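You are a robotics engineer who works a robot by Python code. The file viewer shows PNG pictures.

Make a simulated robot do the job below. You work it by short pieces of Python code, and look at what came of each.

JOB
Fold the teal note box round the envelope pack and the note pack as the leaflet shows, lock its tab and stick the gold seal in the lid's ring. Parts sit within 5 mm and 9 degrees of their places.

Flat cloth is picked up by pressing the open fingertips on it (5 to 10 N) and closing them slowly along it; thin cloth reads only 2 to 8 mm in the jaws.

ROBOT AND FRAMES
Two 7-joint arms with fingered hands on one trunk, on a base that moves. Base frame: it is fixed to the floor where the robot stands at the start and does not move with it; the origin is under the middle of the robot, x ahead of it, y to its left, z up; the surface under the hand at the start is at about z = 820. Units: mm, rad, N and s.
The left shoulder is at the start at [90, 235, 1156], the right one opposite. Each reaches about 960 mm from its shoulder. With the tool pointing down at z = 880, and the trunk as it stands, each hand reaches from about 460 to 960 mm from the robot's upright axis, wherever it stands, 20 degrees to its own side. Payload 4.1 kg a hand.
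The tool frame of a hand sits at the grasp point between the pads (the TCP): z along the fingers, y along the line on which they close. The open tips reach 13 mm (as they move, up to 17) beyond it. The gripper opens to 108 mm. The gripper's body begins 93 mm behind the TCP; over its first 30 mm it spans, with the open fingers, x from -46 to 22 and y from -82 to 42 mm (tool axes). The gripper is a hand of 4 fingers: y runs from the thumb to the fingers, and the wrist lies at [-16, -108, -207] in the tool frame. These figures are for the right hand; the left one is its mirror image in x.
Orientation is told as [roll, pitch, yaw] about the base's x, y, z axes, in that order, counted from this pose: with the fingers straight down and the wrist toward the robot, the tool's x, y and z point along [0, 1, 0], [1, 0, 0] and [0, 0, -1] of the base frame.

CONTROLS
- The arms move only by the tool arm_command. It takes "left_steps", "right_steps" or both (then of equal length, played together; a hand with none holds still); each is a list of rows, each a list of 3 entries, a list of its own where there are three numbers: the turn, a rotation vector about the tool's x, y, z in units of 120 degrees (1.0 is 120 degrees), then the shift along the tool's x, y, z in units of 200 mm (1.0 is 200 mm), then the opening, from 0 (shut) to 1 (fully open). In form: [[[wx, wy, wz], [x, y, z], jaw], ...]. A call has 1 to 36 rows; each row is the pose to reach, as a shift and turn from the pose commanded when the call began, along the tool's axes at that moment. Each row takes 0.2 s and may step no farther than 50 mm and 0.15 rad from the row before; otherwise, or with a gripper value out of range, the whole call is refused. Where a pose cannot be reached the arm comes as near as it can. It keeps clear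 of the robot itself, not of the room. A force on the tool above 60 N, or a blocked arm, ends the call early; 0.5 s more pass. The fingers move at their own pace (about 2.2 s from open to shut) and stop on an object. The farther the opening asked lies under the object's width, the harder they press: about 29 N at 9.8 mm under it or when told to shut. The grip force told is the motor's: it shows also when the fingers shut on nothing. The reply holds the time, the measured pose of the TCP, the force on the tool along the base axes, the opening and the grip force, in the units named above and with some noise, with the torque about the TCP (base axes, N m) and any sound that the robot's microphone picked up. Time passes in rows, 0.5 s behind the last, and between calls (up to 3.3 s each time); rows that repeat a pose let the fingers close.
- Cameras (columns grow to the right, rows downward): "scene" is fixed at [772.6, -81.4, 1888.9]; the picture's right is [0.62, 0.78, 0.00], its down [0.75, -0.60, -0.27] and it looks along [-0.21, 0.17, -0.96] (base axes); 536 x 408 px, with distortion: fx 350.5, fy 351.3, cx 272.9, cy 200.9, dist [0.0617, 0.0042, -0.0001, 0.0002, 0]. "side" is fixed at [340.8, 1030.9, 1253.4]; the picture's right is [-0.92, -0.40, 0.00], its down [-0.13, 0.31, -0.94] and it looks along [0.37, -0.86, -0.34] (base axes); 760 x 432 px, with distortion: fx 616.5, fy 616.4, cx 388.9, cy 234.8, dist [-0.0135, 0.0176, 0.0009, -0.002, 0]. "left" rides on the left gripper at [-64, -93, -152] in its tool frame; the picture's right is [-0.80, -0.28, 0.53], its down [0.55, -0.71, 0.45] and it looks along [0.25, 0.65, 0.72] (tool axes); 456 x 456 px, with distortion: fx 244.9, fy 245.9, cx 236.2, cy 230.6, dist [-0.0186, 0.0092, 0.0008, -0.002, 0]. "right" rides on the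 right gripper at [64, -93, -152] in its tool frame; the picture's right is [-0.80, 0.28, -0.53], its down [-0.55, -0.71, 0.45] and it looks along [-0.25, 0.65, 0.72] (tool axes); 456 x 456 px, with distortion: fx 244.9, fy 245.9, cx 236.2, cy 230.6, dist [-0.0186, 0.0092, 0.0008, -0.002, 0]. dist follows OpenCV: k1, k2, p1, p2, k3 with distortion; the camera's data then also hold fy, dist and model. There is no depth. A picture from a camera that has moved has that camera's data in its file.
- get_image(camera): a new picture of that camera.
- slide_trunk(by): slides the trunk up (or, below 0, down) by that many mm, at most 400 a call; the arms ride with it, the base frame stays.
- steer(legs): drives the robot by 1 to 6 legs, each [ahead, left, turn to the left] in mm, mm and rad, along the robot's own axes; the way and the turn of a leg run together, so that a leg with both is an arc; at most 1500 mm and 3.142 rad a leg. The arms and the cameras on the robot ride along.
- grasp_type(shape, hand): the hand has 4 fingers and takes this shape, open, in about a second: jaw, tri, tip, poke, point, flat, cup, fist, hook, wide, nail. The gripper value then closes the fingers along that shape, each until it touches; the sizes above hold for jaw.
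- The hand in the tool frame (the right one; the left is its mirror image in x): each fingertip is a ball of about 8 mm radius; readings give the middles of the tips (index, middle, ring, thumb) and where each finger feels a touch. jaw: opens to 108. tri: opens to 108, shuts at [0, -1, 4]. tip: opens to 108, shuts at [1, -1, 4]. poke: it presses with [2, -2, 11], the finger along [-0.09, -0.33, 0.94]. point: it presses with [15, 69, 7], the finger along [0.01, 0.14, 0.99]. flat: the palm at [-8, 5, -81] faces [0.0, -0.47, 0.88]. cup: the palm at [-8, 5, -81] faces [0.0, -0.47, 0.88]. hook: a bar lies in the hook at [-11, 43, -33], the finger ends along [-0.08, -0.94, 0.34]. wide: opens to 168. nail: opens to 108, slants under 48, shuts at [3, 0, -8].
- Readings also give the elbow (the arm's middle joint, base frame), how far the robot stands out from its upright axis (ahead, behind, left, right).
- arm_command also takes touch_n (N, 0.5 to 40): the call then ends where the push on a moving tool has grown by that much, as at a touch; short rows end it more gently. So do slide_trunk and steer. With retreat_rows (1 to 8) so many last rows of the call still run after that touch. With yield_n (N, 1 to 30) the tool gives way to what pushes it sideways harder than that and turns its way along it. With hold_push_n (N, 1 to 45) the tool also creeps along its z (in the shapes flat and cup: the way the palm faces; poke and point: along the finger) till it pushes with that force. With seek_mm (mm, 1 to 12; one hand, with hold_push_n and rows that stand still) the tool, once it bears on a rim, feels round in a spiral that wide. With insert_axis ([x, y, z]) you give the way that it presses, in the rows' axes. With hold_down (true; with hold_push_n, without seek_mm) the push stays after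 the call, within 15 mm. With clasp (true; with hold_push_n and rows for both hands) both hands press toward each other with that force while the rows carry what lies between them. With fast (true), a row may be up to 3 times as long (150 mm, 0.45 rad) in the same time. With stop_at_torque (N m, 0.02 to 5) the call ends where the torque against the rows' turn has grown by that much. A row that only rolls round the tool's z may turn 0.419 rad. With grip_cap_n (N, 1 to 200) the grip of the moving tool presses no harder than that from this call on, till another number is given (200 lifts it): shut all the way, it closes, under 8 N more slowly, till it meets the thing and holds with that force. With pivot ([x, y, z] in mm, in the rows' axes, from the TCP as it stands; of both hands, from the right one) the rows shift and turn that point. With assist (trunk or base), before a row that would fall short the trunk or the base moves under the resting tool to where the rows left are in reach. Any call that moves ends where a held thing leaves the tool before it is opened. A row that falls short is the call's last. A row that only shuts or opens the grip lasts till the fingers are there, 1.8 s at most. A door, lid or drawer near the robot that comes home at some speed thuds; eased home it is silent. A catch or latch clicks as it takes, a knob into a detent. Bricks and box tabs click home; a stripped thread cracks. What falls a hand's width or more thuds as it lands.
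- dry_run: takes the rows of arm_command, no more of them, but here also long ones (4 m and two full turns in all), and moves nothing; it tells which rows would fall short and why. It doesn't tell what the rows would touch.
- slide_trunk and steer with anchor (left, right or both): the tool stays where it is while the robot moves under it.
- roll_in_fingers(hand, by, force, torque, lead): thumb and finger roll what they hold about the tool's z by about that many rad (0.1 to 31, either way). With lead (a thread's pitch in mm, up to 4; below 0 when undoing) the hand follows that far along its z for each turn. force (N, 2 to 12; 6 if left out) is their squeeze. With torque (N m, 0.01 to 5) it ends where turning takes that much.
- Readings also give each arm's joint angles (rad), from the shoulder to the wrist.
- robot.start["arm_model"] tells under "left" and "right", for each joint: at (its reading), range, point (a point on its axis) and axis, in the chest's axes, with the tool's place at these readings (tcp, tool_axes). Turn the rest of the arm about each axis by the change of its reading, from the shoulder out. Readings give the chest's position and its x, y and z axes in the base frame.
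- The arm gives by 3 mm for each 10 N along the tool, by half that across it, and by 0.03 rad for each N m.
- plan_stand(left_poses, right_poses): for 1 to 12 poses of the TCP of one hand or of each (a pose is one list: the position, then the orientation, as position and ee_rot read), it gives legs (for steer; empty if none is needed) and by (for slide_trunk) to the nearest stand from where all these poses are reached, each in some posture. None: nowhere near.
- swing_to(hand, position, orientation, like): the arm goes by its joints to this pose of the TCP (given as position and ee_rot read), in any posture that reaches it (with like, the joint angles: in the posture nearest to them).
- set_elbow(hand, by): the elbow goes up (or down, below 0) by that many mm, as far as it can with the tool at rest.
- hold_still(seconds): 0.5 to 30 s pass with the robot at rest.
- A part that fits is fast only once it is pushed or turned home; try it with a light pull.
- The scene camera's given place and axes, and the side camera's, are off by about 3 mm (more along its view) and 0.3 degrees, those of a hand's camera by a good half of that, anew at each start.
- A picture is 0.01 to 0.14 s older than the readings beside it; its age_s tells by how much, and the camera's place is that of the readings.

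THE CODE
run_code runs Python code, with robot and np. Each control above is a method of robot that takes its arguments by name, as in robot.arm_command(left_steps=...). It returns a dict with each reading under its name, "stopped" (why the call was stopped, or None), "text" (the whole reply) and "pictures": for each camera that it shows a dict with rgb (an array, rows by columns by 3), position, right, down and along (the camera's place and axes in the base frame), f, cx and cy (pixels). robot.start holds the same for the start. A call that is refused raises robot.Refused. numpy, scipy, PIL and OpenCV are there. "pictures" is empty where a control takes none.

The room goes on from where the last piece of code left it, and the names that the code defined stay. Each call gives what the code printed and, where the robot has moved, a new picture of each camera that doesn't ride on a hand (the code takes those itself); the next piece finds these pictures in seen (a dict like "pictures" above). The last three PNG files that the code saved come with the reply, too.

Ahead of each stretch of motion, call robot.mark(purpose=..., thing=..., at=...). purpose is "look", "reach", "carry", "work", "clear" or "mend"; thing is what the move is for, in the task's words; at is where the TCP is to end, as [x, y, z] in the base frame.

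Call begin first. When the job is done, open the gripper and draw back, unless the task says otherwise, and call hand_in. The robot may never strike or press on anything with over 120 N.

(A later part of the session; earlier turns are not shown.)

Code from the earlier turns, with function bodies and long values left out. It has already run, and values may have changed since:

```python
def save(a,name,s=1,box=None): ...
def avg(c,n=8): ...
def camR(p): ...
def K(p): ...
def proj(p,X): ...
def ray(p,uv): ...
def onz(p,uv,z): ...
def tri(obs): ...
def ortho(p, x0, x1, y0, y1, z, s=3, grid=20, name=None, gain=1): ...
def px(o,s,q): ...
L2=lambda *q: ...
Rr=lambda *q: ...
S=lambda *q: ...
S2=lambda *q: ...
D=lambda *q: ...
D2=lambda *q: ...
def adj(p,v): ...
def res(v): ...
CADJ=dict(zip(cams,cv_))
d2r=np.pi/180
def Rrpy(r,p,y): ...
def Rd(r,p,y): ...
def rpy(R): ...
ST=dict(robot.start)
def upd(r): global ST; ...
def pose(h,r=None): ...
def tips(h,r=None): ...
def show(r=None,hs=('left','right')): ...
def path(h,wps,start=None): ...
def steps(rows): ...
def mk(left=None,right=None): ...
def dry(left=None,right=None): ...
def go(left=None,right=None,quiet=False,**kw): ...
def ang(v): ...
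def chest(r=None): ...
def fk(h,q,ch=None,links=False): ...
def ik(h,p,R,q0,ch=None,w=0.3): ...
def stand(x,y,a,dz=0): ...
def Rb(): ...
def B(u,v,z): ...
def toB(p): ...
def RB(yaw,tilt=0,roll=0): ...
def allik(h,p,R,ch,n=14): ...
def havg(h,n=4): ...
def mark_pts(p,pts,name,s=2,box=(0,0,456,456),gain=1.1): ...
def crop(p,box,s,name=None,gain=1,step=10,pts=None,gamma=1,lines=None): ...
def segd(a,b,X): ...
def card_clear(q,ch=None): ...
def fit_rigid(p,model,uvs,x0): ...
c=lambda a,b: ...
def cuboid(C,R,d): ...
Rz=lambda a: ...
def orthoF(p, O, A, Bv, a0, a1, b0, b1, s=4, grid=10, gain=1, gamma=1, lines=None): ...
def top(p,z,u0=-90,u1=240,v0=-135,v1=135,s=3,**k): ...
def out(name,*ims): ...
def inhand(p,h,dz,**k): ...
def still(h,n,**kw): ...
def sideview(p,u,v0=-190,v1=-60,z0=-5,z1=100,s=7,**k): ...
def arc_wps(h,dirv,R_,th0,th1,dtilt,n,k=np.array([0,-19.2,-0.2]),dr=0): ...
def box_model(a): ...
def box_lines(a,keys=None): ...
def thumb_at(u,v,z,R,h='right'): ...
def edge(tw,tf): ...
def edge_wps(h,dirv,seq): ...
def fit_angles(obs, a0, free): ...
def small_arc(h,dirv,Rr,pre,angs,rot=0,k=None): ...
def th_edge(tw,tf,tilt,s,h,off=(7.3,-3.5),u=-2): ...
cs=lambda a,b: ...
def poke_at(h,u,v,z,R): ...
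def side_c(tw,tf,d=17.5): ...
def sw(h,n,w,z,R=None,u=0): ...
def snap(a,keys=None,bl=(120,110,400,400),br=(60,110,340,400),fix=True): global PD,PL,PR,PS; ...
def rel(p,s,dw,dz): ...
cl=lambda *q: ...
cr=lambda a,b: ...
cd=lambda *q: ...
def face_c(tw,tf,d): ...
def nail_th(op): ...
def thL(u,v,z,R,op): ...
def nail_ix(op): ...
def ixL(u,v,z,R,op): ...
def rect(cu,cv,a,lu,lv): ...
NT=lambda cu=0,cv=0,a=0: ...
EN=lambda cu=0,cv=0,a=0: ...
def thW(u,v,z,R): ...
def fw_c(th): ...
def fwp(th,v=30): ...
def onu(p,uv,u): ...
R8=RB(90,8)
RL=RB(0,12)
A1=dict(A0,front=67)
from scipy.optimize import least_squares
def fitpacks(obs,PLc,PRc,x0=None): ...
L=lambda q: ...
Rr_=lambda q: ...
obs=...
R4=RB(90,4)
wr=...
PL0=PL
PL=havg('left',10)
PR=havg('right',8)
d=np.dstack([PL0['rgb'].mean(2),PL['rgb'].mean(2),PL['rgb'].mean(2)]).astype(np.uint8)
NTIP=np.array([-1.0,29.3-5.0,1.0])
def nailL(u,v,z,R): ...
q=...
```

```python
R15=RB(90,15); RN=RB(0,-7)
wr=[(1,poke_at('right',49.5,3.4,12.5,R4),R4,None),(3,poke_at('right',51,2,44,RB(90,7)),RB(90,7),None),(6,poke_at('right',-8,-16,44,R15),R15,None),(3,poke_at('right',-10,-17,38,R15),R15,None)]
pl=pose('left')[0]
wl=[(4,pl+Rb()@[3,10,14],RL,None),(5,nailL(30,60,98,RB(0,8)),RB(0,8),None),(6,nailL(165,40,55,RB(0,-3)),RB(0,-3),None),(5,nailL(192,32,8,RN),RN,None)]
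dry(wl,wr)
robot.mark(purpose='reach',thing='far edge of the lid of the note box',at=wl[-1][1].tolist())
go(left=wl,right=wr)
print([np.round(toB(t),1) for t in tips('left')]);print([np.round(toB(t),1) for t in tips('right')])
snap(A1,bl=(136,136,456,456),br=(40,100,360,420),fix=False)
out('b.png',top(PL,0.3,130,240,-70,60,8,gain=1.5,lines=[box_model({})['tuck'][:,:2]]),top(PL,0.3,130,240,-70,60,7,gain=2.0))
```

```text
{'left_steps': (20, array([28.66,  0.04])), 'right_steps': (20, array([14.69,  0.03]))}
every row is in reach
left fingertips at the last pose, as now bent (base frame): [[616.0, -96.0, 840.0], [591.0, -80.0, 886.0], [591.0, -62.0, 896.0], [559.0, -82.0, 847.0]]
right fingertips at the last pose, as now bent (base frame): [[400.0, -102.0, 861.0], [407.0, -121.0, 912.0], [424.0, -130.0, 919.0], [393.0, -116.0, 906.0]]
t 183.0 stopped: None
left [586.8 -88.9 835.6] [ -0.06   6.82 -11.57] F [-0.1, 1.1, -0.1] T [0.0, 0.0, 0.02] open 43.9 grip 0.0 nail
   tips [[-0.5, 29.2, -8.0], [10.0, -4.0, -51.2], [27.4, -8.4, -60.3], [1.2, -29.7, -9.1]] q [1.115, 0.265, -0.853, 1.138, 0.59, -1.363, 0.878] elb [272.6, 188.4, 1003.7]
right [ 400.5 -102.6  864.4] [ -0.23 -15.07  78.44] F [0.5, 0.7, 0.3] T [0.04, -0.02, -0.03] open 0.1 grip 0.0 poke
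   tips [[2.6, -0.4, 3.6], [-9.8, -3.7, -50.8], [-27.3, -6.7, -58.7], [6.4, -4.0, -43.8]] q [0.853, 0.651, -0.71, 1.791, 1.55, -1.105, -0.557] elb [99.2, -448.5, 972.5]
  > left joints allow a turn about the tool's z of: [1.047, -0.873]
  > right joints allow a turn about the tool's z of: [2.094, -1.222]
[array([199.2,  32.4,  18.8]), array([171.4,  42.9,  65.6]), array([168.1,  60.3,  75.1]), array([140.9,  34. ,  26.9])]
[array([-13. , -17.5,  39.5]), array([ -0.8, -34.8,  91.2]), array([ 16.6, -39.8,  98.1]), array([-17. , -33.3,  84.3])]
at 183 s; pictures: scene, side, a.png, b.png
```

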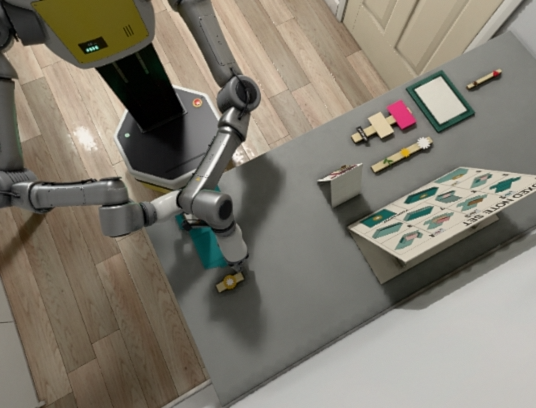

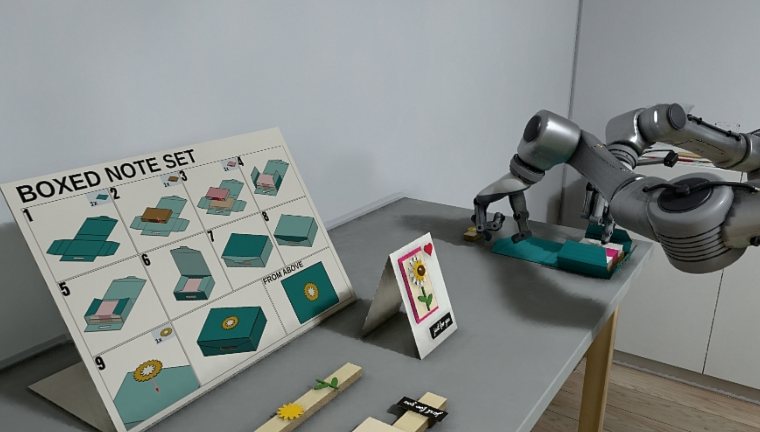

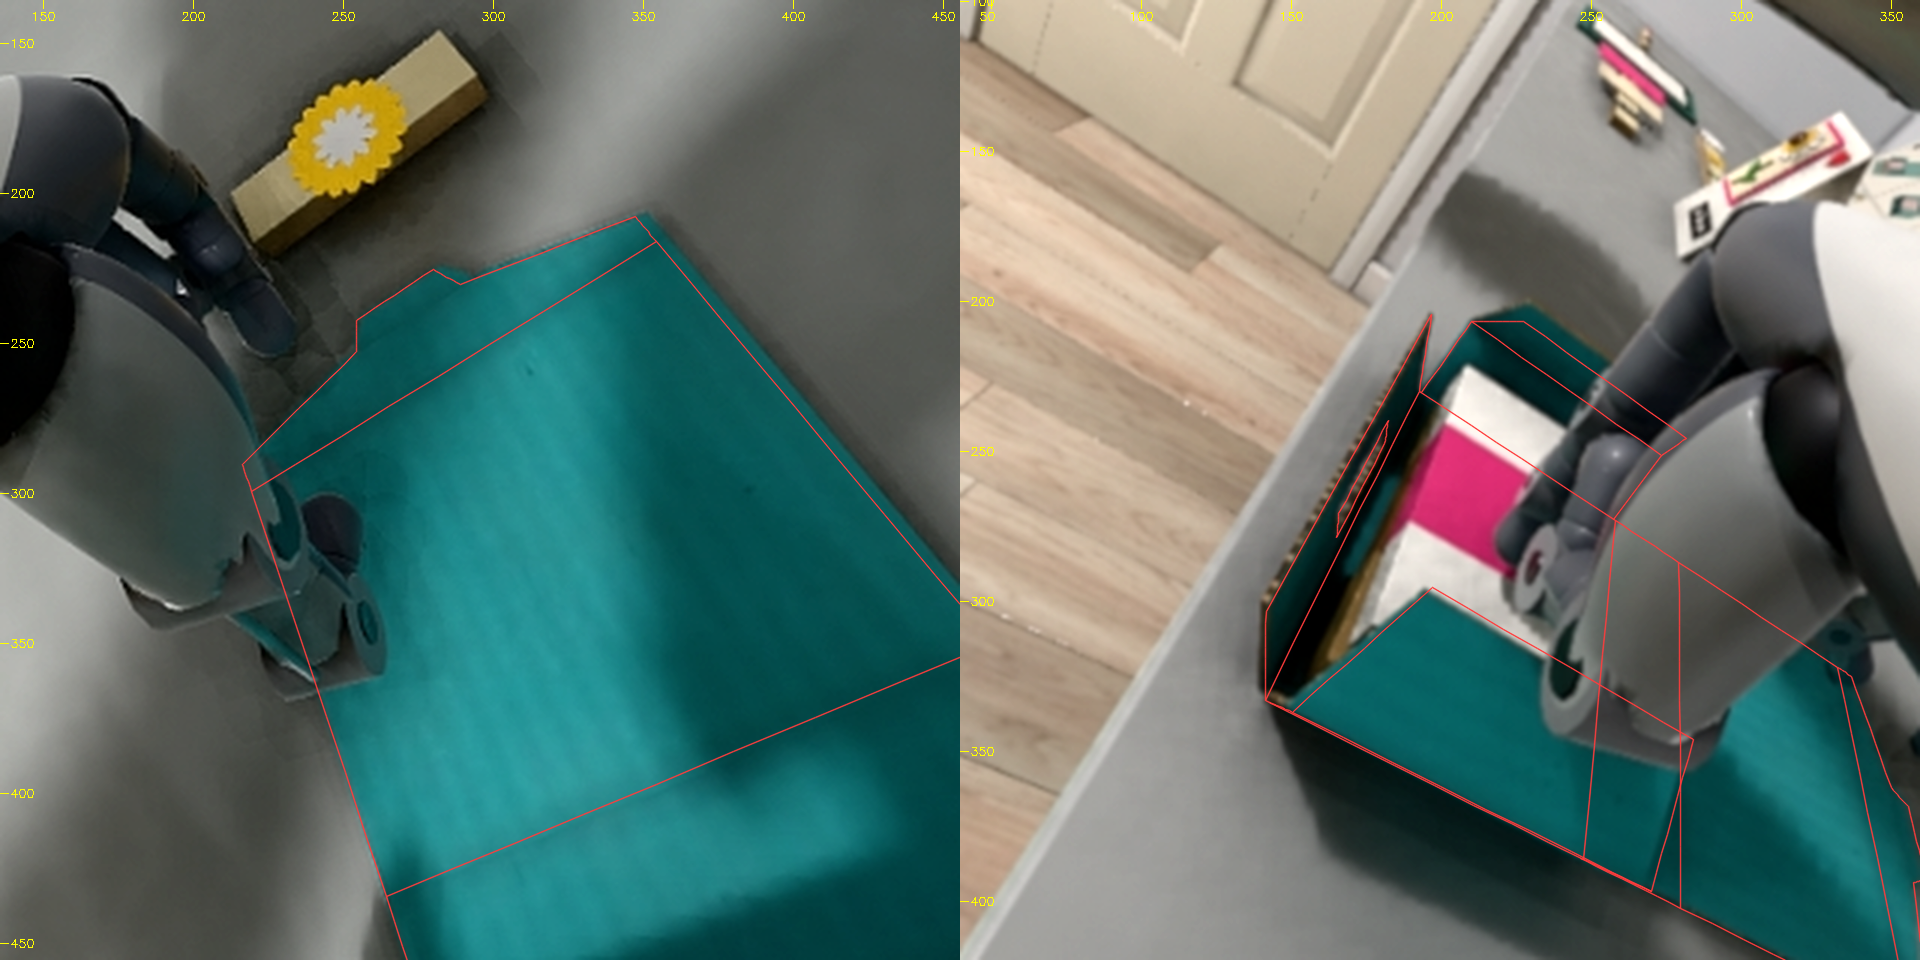

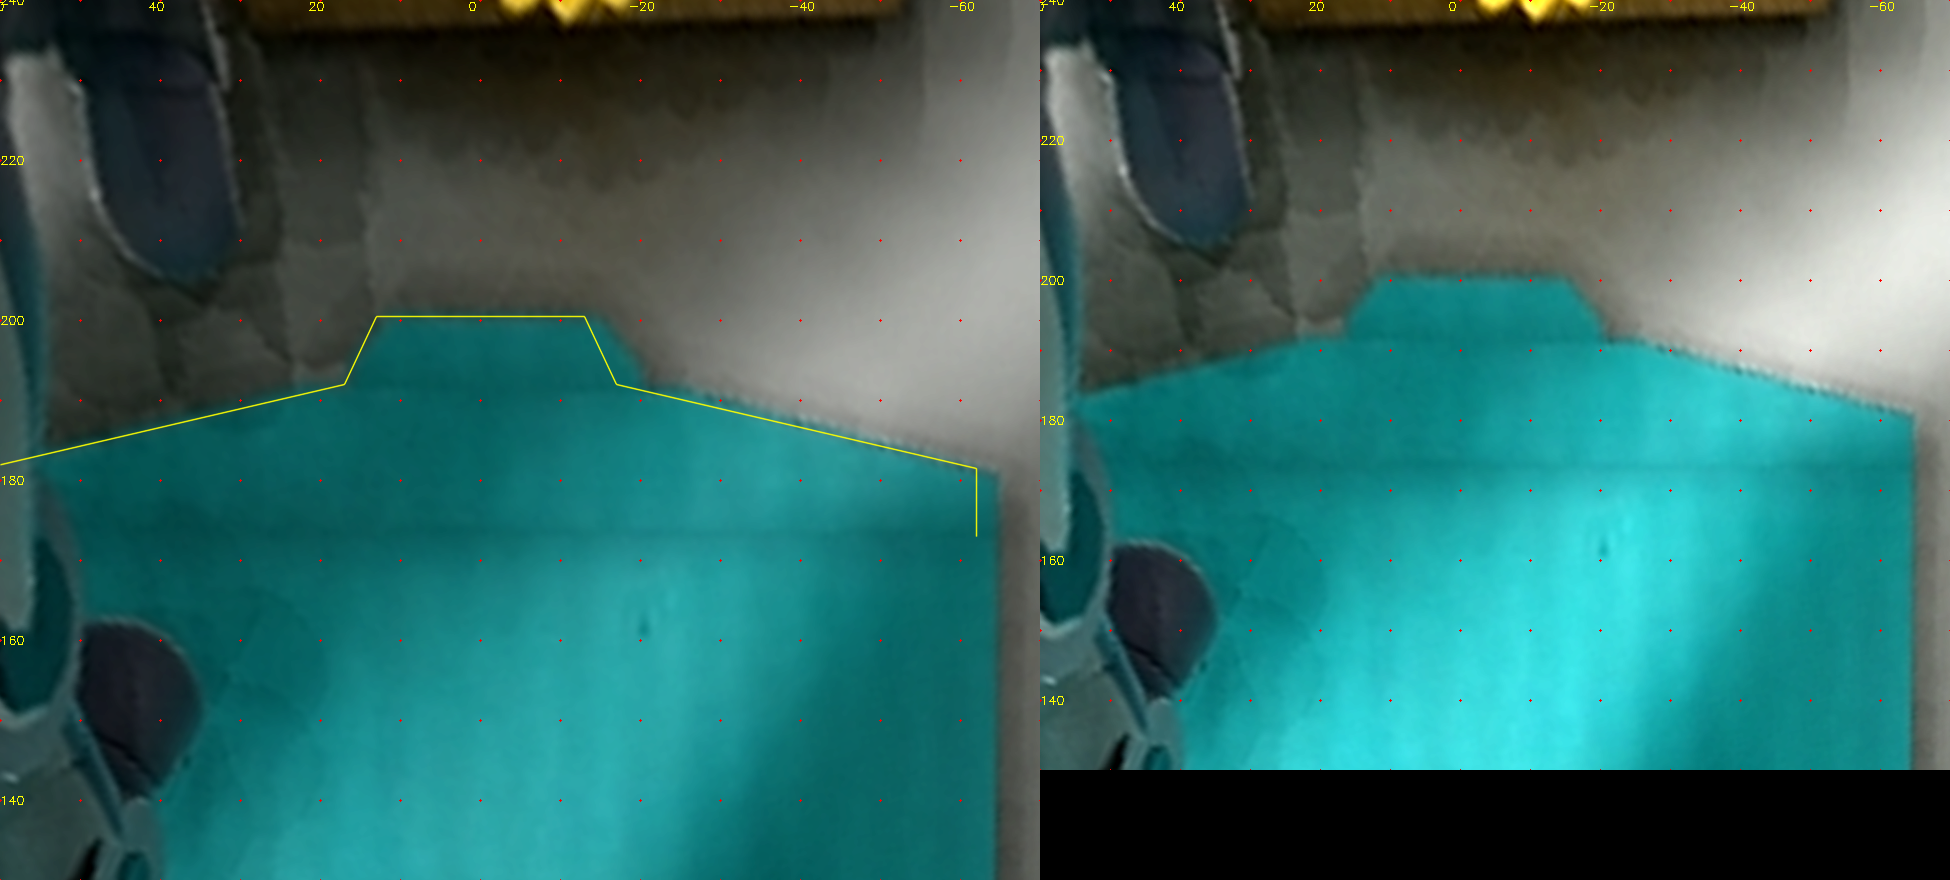

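```python
robot.mark(purpose='work',thing='hold the note pack and blank down',at=poke_at('right',-11,-17,33,R15).tolist())
p=pose('right')[0]
go(right=[(3,p+[0,0,-10],R15,None)],touch_n=4,quiet=True)
still('right',3,hold_push_n=9,hold_down=True)
robot.mark(purpose='reach',thing='far edge of the lid of the note box',at=nailL(189,32,-1,RN).tolist())
p=pose('left')[0]
go(left=[(4,p+Rb()@[-1,0,-14],RN,None)],touch_n=1.5)
print([np.round(toB(t),1) for t in tips('left')])
```

```text
t 185.1 stopped: None
right [ 402.4 -102.3  856.9] [  0.29 -15.64  78.38] F [-1.5, -1.4, 10.8] T [0.1, 0.06, 0.01] open 0.1 grip 0.0 poke
   tips [[3.4, -0.6, 3.1], [-9.8, -3.7, -50.8], [-27.3, -6.7, -58.7], [6.1, -2.7, -44.4]] q [0.845, 0.642, -0.709, 1.77, 1.56, -1.1, -0.581] elb [97.8, -446.3, 970.6]
  > left_mean force: [0.39, -0.08, 0.02]
  > right_mean force: [-0.23, -0.69, 7.16]
  > right_still pressing with: 9
  > right_touch: [[4.5, 4.3, 11.8], -, -, -]
  > right joints allow a turn about the tool's z of: [2.094, -1.047]
t 186.7 stopped: stopped in row 4 (left hand): the force on the tool changed by as much as was asked; the commanded pose now lies on the row's line, as far along as the tool got
left [586.4 -88.4 824.2] [ -0.06   6.76 -11.57] F [0.0, -0.2, 1.3] T [0.01, -0.04, 0.0] open 43.3 grip 0.0 nail
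   tips [[-0.5, 29.2, -8.0], [10.0, -4.0, -51.2], [27.4, -8.4, -60.3], [1.2, -29.7, -9.1]] q [1.103, 0.257, -0.859, 1.122, 0.579, -1.34, 0.876] elb [268.2, 187.7, 997.2]
  > left_touch: [[-4.2, 26.8, 0.9], -, -, -]
  > right_still pressing with: 9
  > right_touch: [[5.3, 4.0, 11.7], -, -, -]
  > left joints allow a turn about the tool's z of: [1.047, -0.873]
  > stopped in row 4 (left hand): the force on the tool changed by as much as was asked; the commanded pose now lies on the row's line, as far along as the tool got
[array([198.7,  32.8,   7.4]), array([170.8,  43.3,  54.2]), array([167.5,  60.7,  63.7]), array([140.4,  34.4,  15.4])]
at 187 s; pictures: scene, side
```

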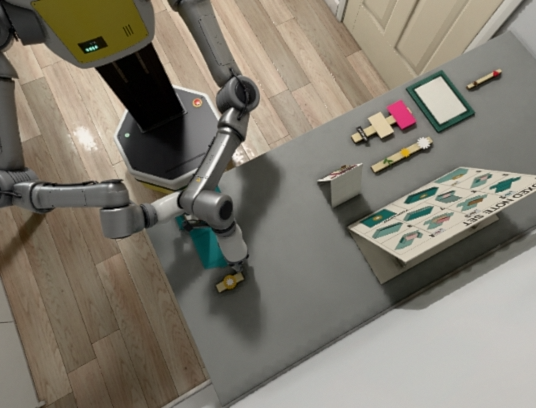

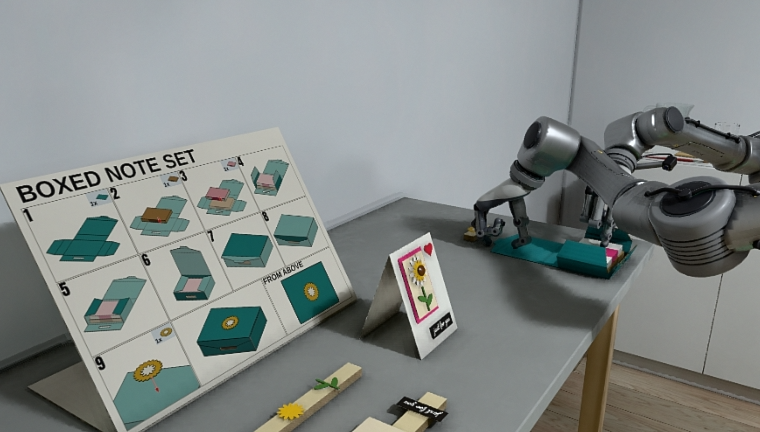

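```python
p=pose('left')[0]
go(left=[(5,p+Rb()@[-9,0,0],RN,None)],hold_push_n=2,touch_n=3.5)
print([np.round(toB(t),1) for t in tips('left')])
PL=havg('left',4)
out('b.png',crop(PL,(190,190,300,310),8,None,2.2,10,lines=box_lines({},['tuck','lid'])))
```

```text
t 188.1 stopped: None
left [577.  -87.8 824.3] [  0.29   6.88 -11.52] F [0.8, -0.9, 1.6] T [-0.02, -0.02, -0.01] open 43.8 grip 0.0 nail
   tips [[-0.2, 29.5, -6.6], [10.0, -4.0, -51.2], [27.4, -8.4, -60.3], [1.2, -29.7, -9.1]] q [1.084, 0.269, -0.857, 1.173, 0.569, -1.372, 0.892] elb [268.2, 191.8, 993.9]
  > left_touch: [[-4.4, 28.5, 0.9], -, -, -]
  > right_still pressing with: 9
  > right_touch: [[4.7, 4.1, 10.9], -, -, -]
  > left joints allow a turn about the tool's z of: [1.222, -0.524]
[array([189.5,  31.8,   6. ]), array([161.6,  41.7,  54.4]), array([158.3,  59. ,  64. ]), array([131.1,  33.1,  15.6])]
at 188 s; pictures: scene, side, b.png
```

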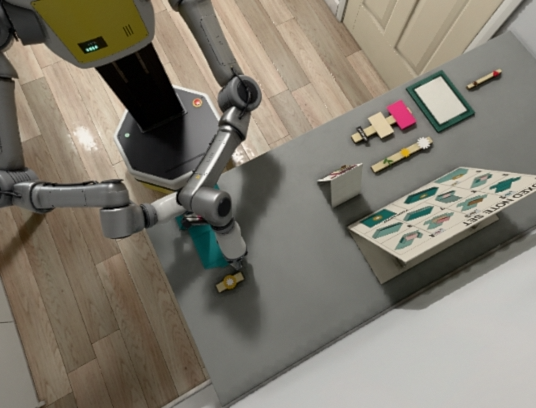

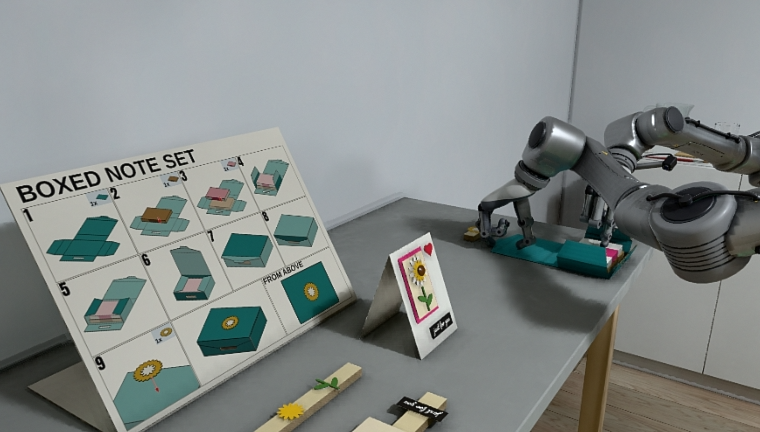

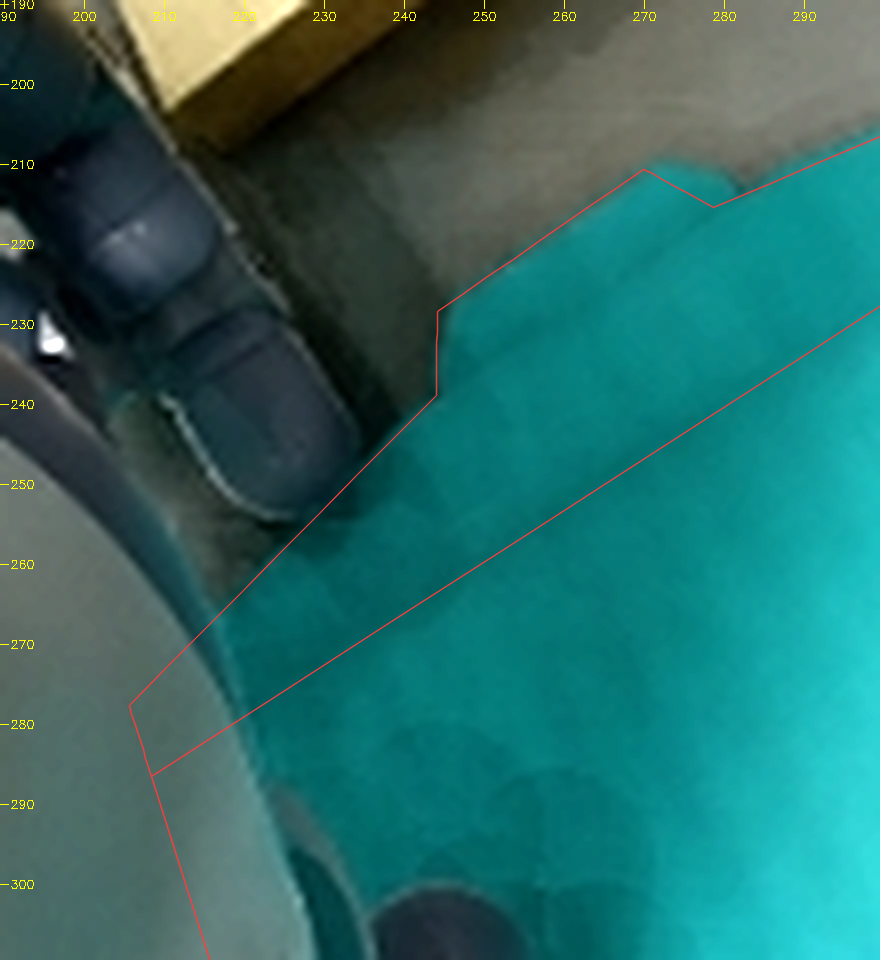

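```python
p=pose('left')[0]
go(left=[(4,p+Rb()@[-5.5,0,0],RN,None)],hold_push_n=2,touch_n=2.5)
print([np.round(toB(t),1) for t in tips('left')])
PL=havg('left',4)
out('b.png',crop(PL,(190,190,300,310),8,None,2.2,10,lines=box_lines({},['tuck','lid'])))
```

```text
t 189.3 stopped: stopped in row 4 (left hand): the force on the tool changed by as much as was asked; the commanded pose now lies on the row's line, as far along as the tool got
left [575.8 -85.8 825.7] [  0.11   6.99 -11.52] F [5.0, -1.2, 0.1] T [-0.01, -0.01, -0.02] open 46.9 grip 0.1 nail
   tips [[0.3, 31.6, -6.9], [10.0, -4.0, -51.2], [27.4, -8.4, -60.3], [1.2, -29.7, -9.1]] q [1.079, 0.274, -0.85, 1.192, 0.569, -1.381, 0.895] elb [263.9, 195.8, 992.4]
  > left_touch: [[-3.6, 29.8, 1.0], -, -, -]
  > right_still pressing with: 9
  > right_touch: [[5.2, 4.2, 12.9], -, -, -]
  > left joints allow a turn about the tool's z of: [1.222, -0.524]
  > stopped in row 4 (left hand): the force on the tool changed by as much as was asked; the commanded pose now lies on the row's line, as far along as the tool got
[array([190.1,  34. ,   7.4]), array([160.1,  43.6,  55.7]), array([156.9,  60.9,  65.3]), array([129.5,  34.8,  17. ])]
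at 189 s; pictures: scene, side, b.png
```

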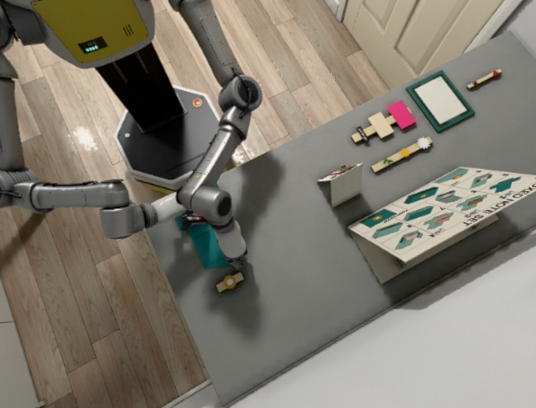

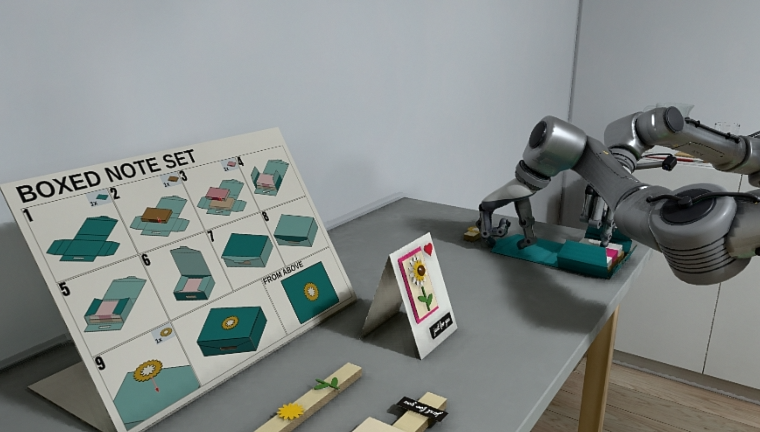

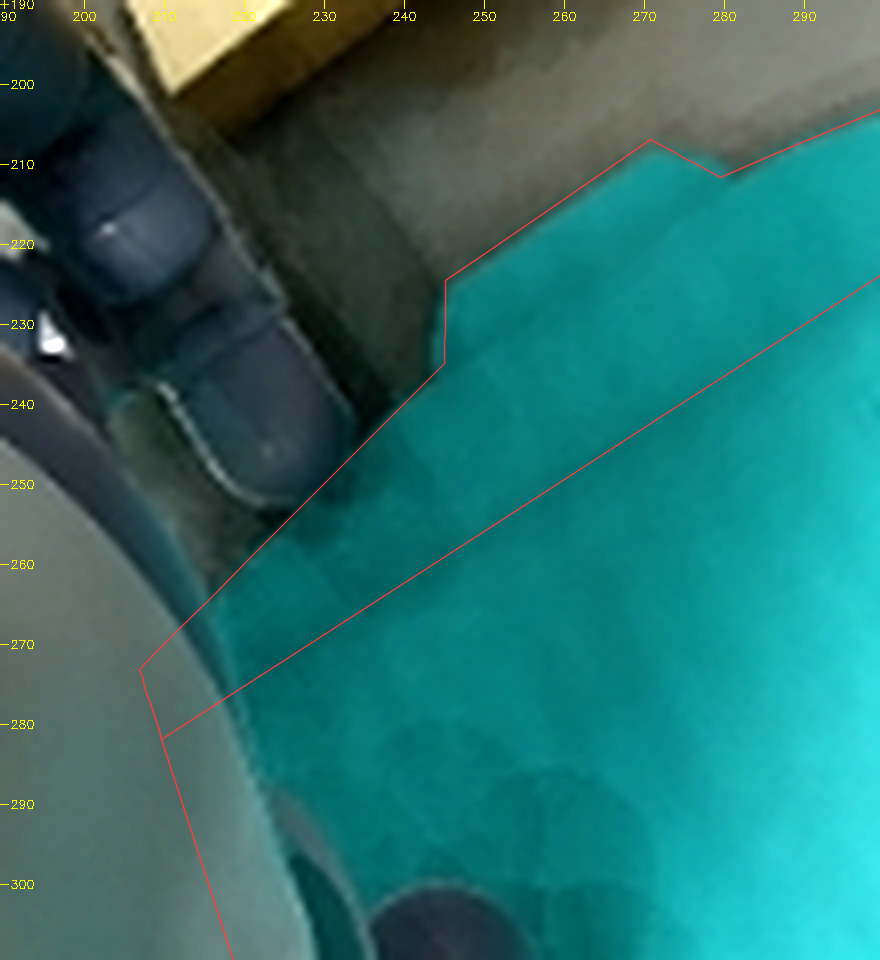

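```python
p=pose('left')[0]; P_LID0=p.copy()
def lidarc(a):
    pre=np.interp(a,[0,5,30,45,60,70],[3.7,2.8,2.8,3.6,5,5.5]); r=110-pre
    return P_LID0+Rb()@np.array([r*np.cos(a*d2r)-(110-3.7),0,r*np.sin(a*d2r)])
w=[(1,lidarc(a),RN,None) for a in (1,3,7,12,18,25,32,39,46,52,58,63,66.5,68)]
robot.mark(purpose='work',thing='lift the lid of the note box',at=w[-1][1].tolist())
go(left=w)
print([np.round(toB(t),1) for t in tips('left')])
snap(dict(A1,lid=68),['lid','tuck','back'],bl=(136,136,456,456),br=(136,100,456,420),fix=False)
PD=adj(avg('side',4),CADJ['side']); out('b.png',crop(PD,(470,150,660,300),6,None,1.6,10,lines=box_lines(dict(A1,lid=68),['lid','tuck','back'])))
```

```text
t 192.6 stopped: None
left [508.1 -70.6 923.5] [  0.     6.88 -11.52] F [0.9, 0.5, 0.0] T [-0.03, -0.04, 0.01] open 43.1 grip 0.0 nail
   tips [[0.0, 28.4, -7.8], [10.0, -4.0, -51.2], [27.4, -8.4, -60.3], [1.2, -29.7, -9.1]] q [1.072, 0.363, -0.759, 1.593, 0.607, -1.714, 0.998] elb [275.1, 231.3, 1001.1]
  > left_touch: [[-0.1, 25.9, -0.5], -, -, -]
  > right_still pressing with: 9
  > right_touch: [[5.2, 5.2, 12.2], -, -, -]
  > left joints allow a turn about the tool's z of: [1.92, -1.745]
[array([117.6,  35. , 106.5]), array([ 90.7,  44.9, 153.5]), array([ 87.4,  62.3, 163.1]), array([ 60.1,  36.1, 114.8])]
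at 193 s; pictures: scene, side, a.png, b.png
```

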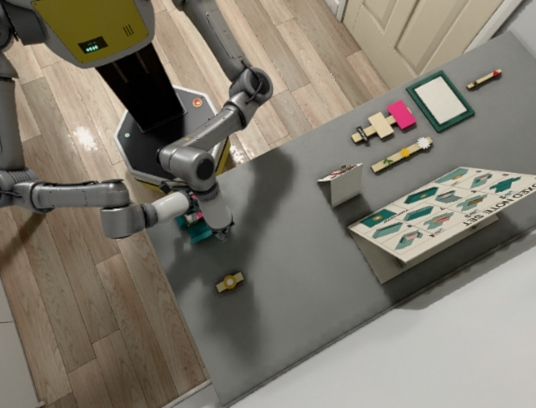

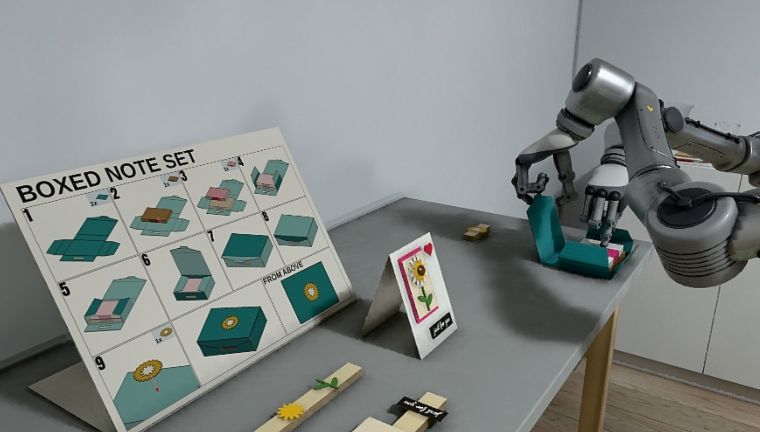

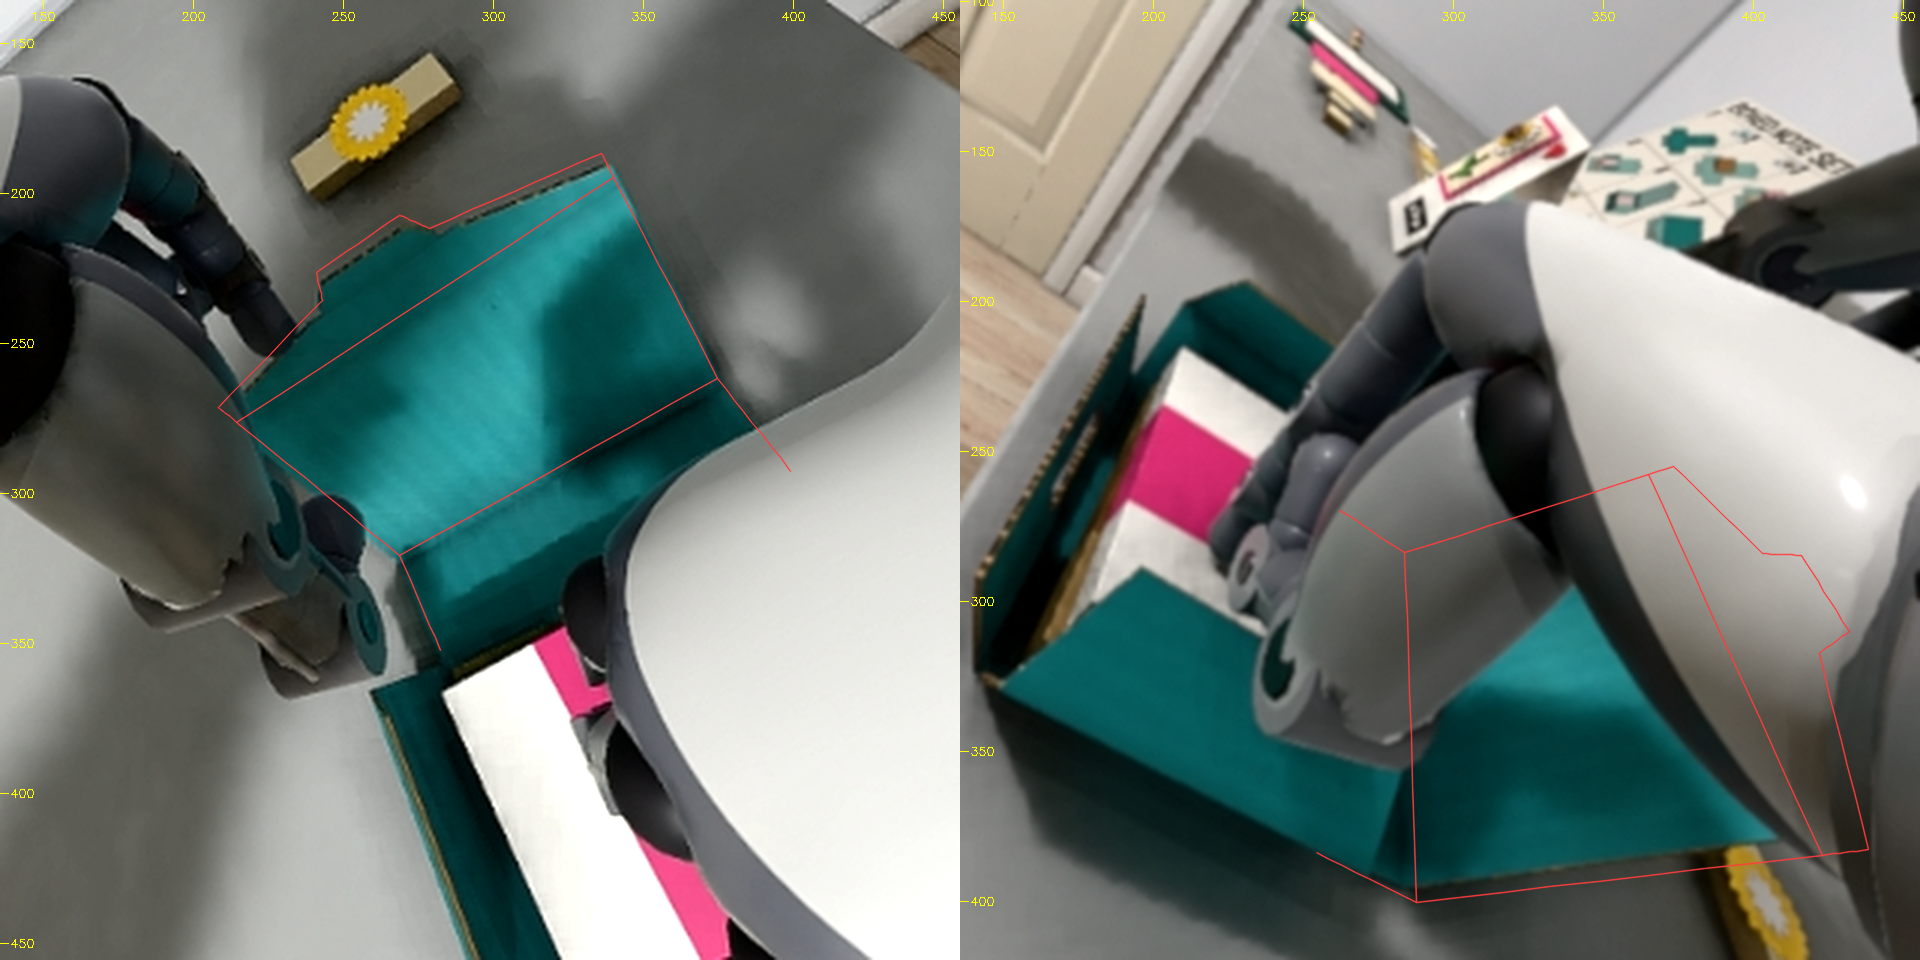

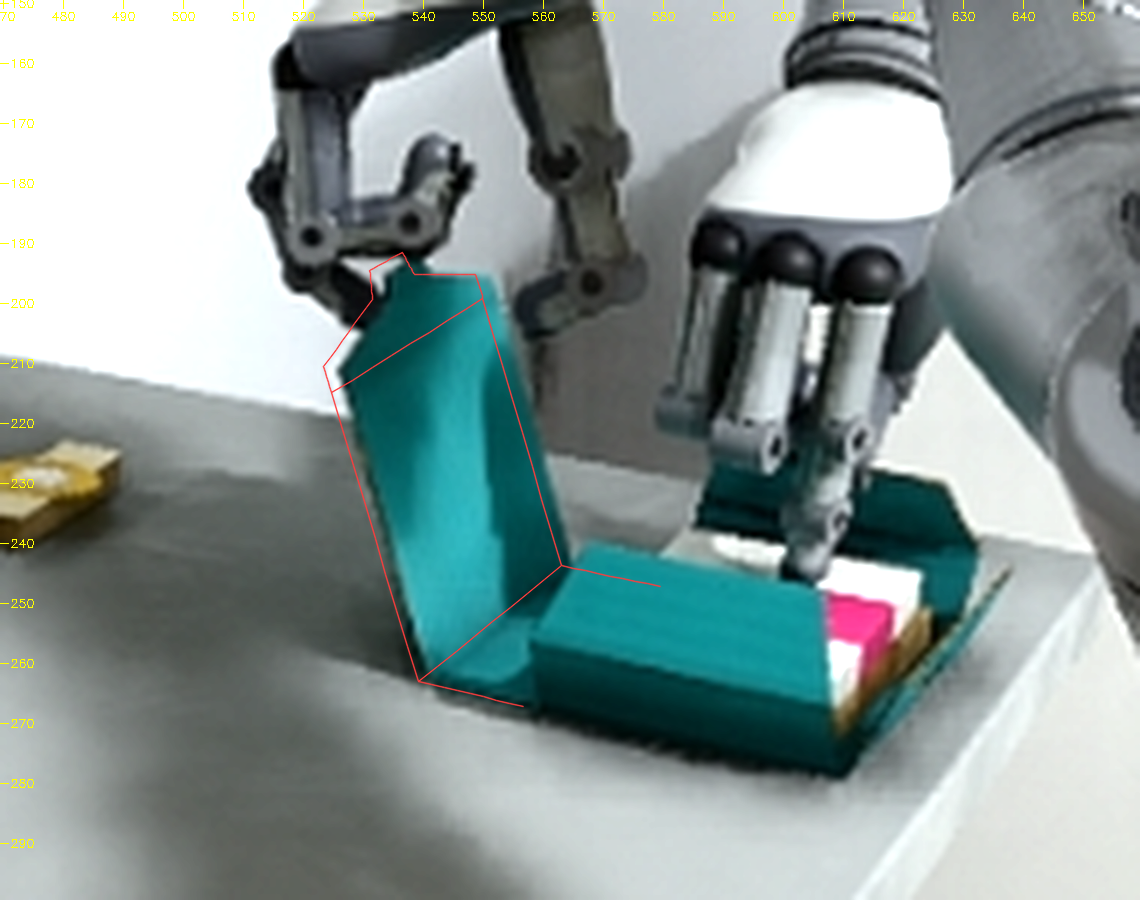

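```python
PL=havg('left',8);PR=havg('right',8);PS=adj(avg('scene',6),CADJ['scene'])
A2=dict(A1,front=68,lid=70)
ln=box_lines(A2)+[[B(q[0],q[1],26.4) for q in NT(0,2.7,1.9)],[B(q[0],q[1],13.5) for q in EN(1.5,0,0)]]
out('a.png',crop(PR,(120,180,320,410),6,None,1.8,0,gamma=.8,lines=ln))
out('b.png',crop(PL,(240,290,400,456),6,None,1.8,0,gamma=.8,lines=ln),crop(PD,(530,210,650,290),8,None,1.6,0,lines=ln))
out('c.png',crop(PL,(200,170,360,290),9,None,1.8,0,gamma=.8))
```

```text
at 193 s; pictures: a.png, b.png, c.png
```

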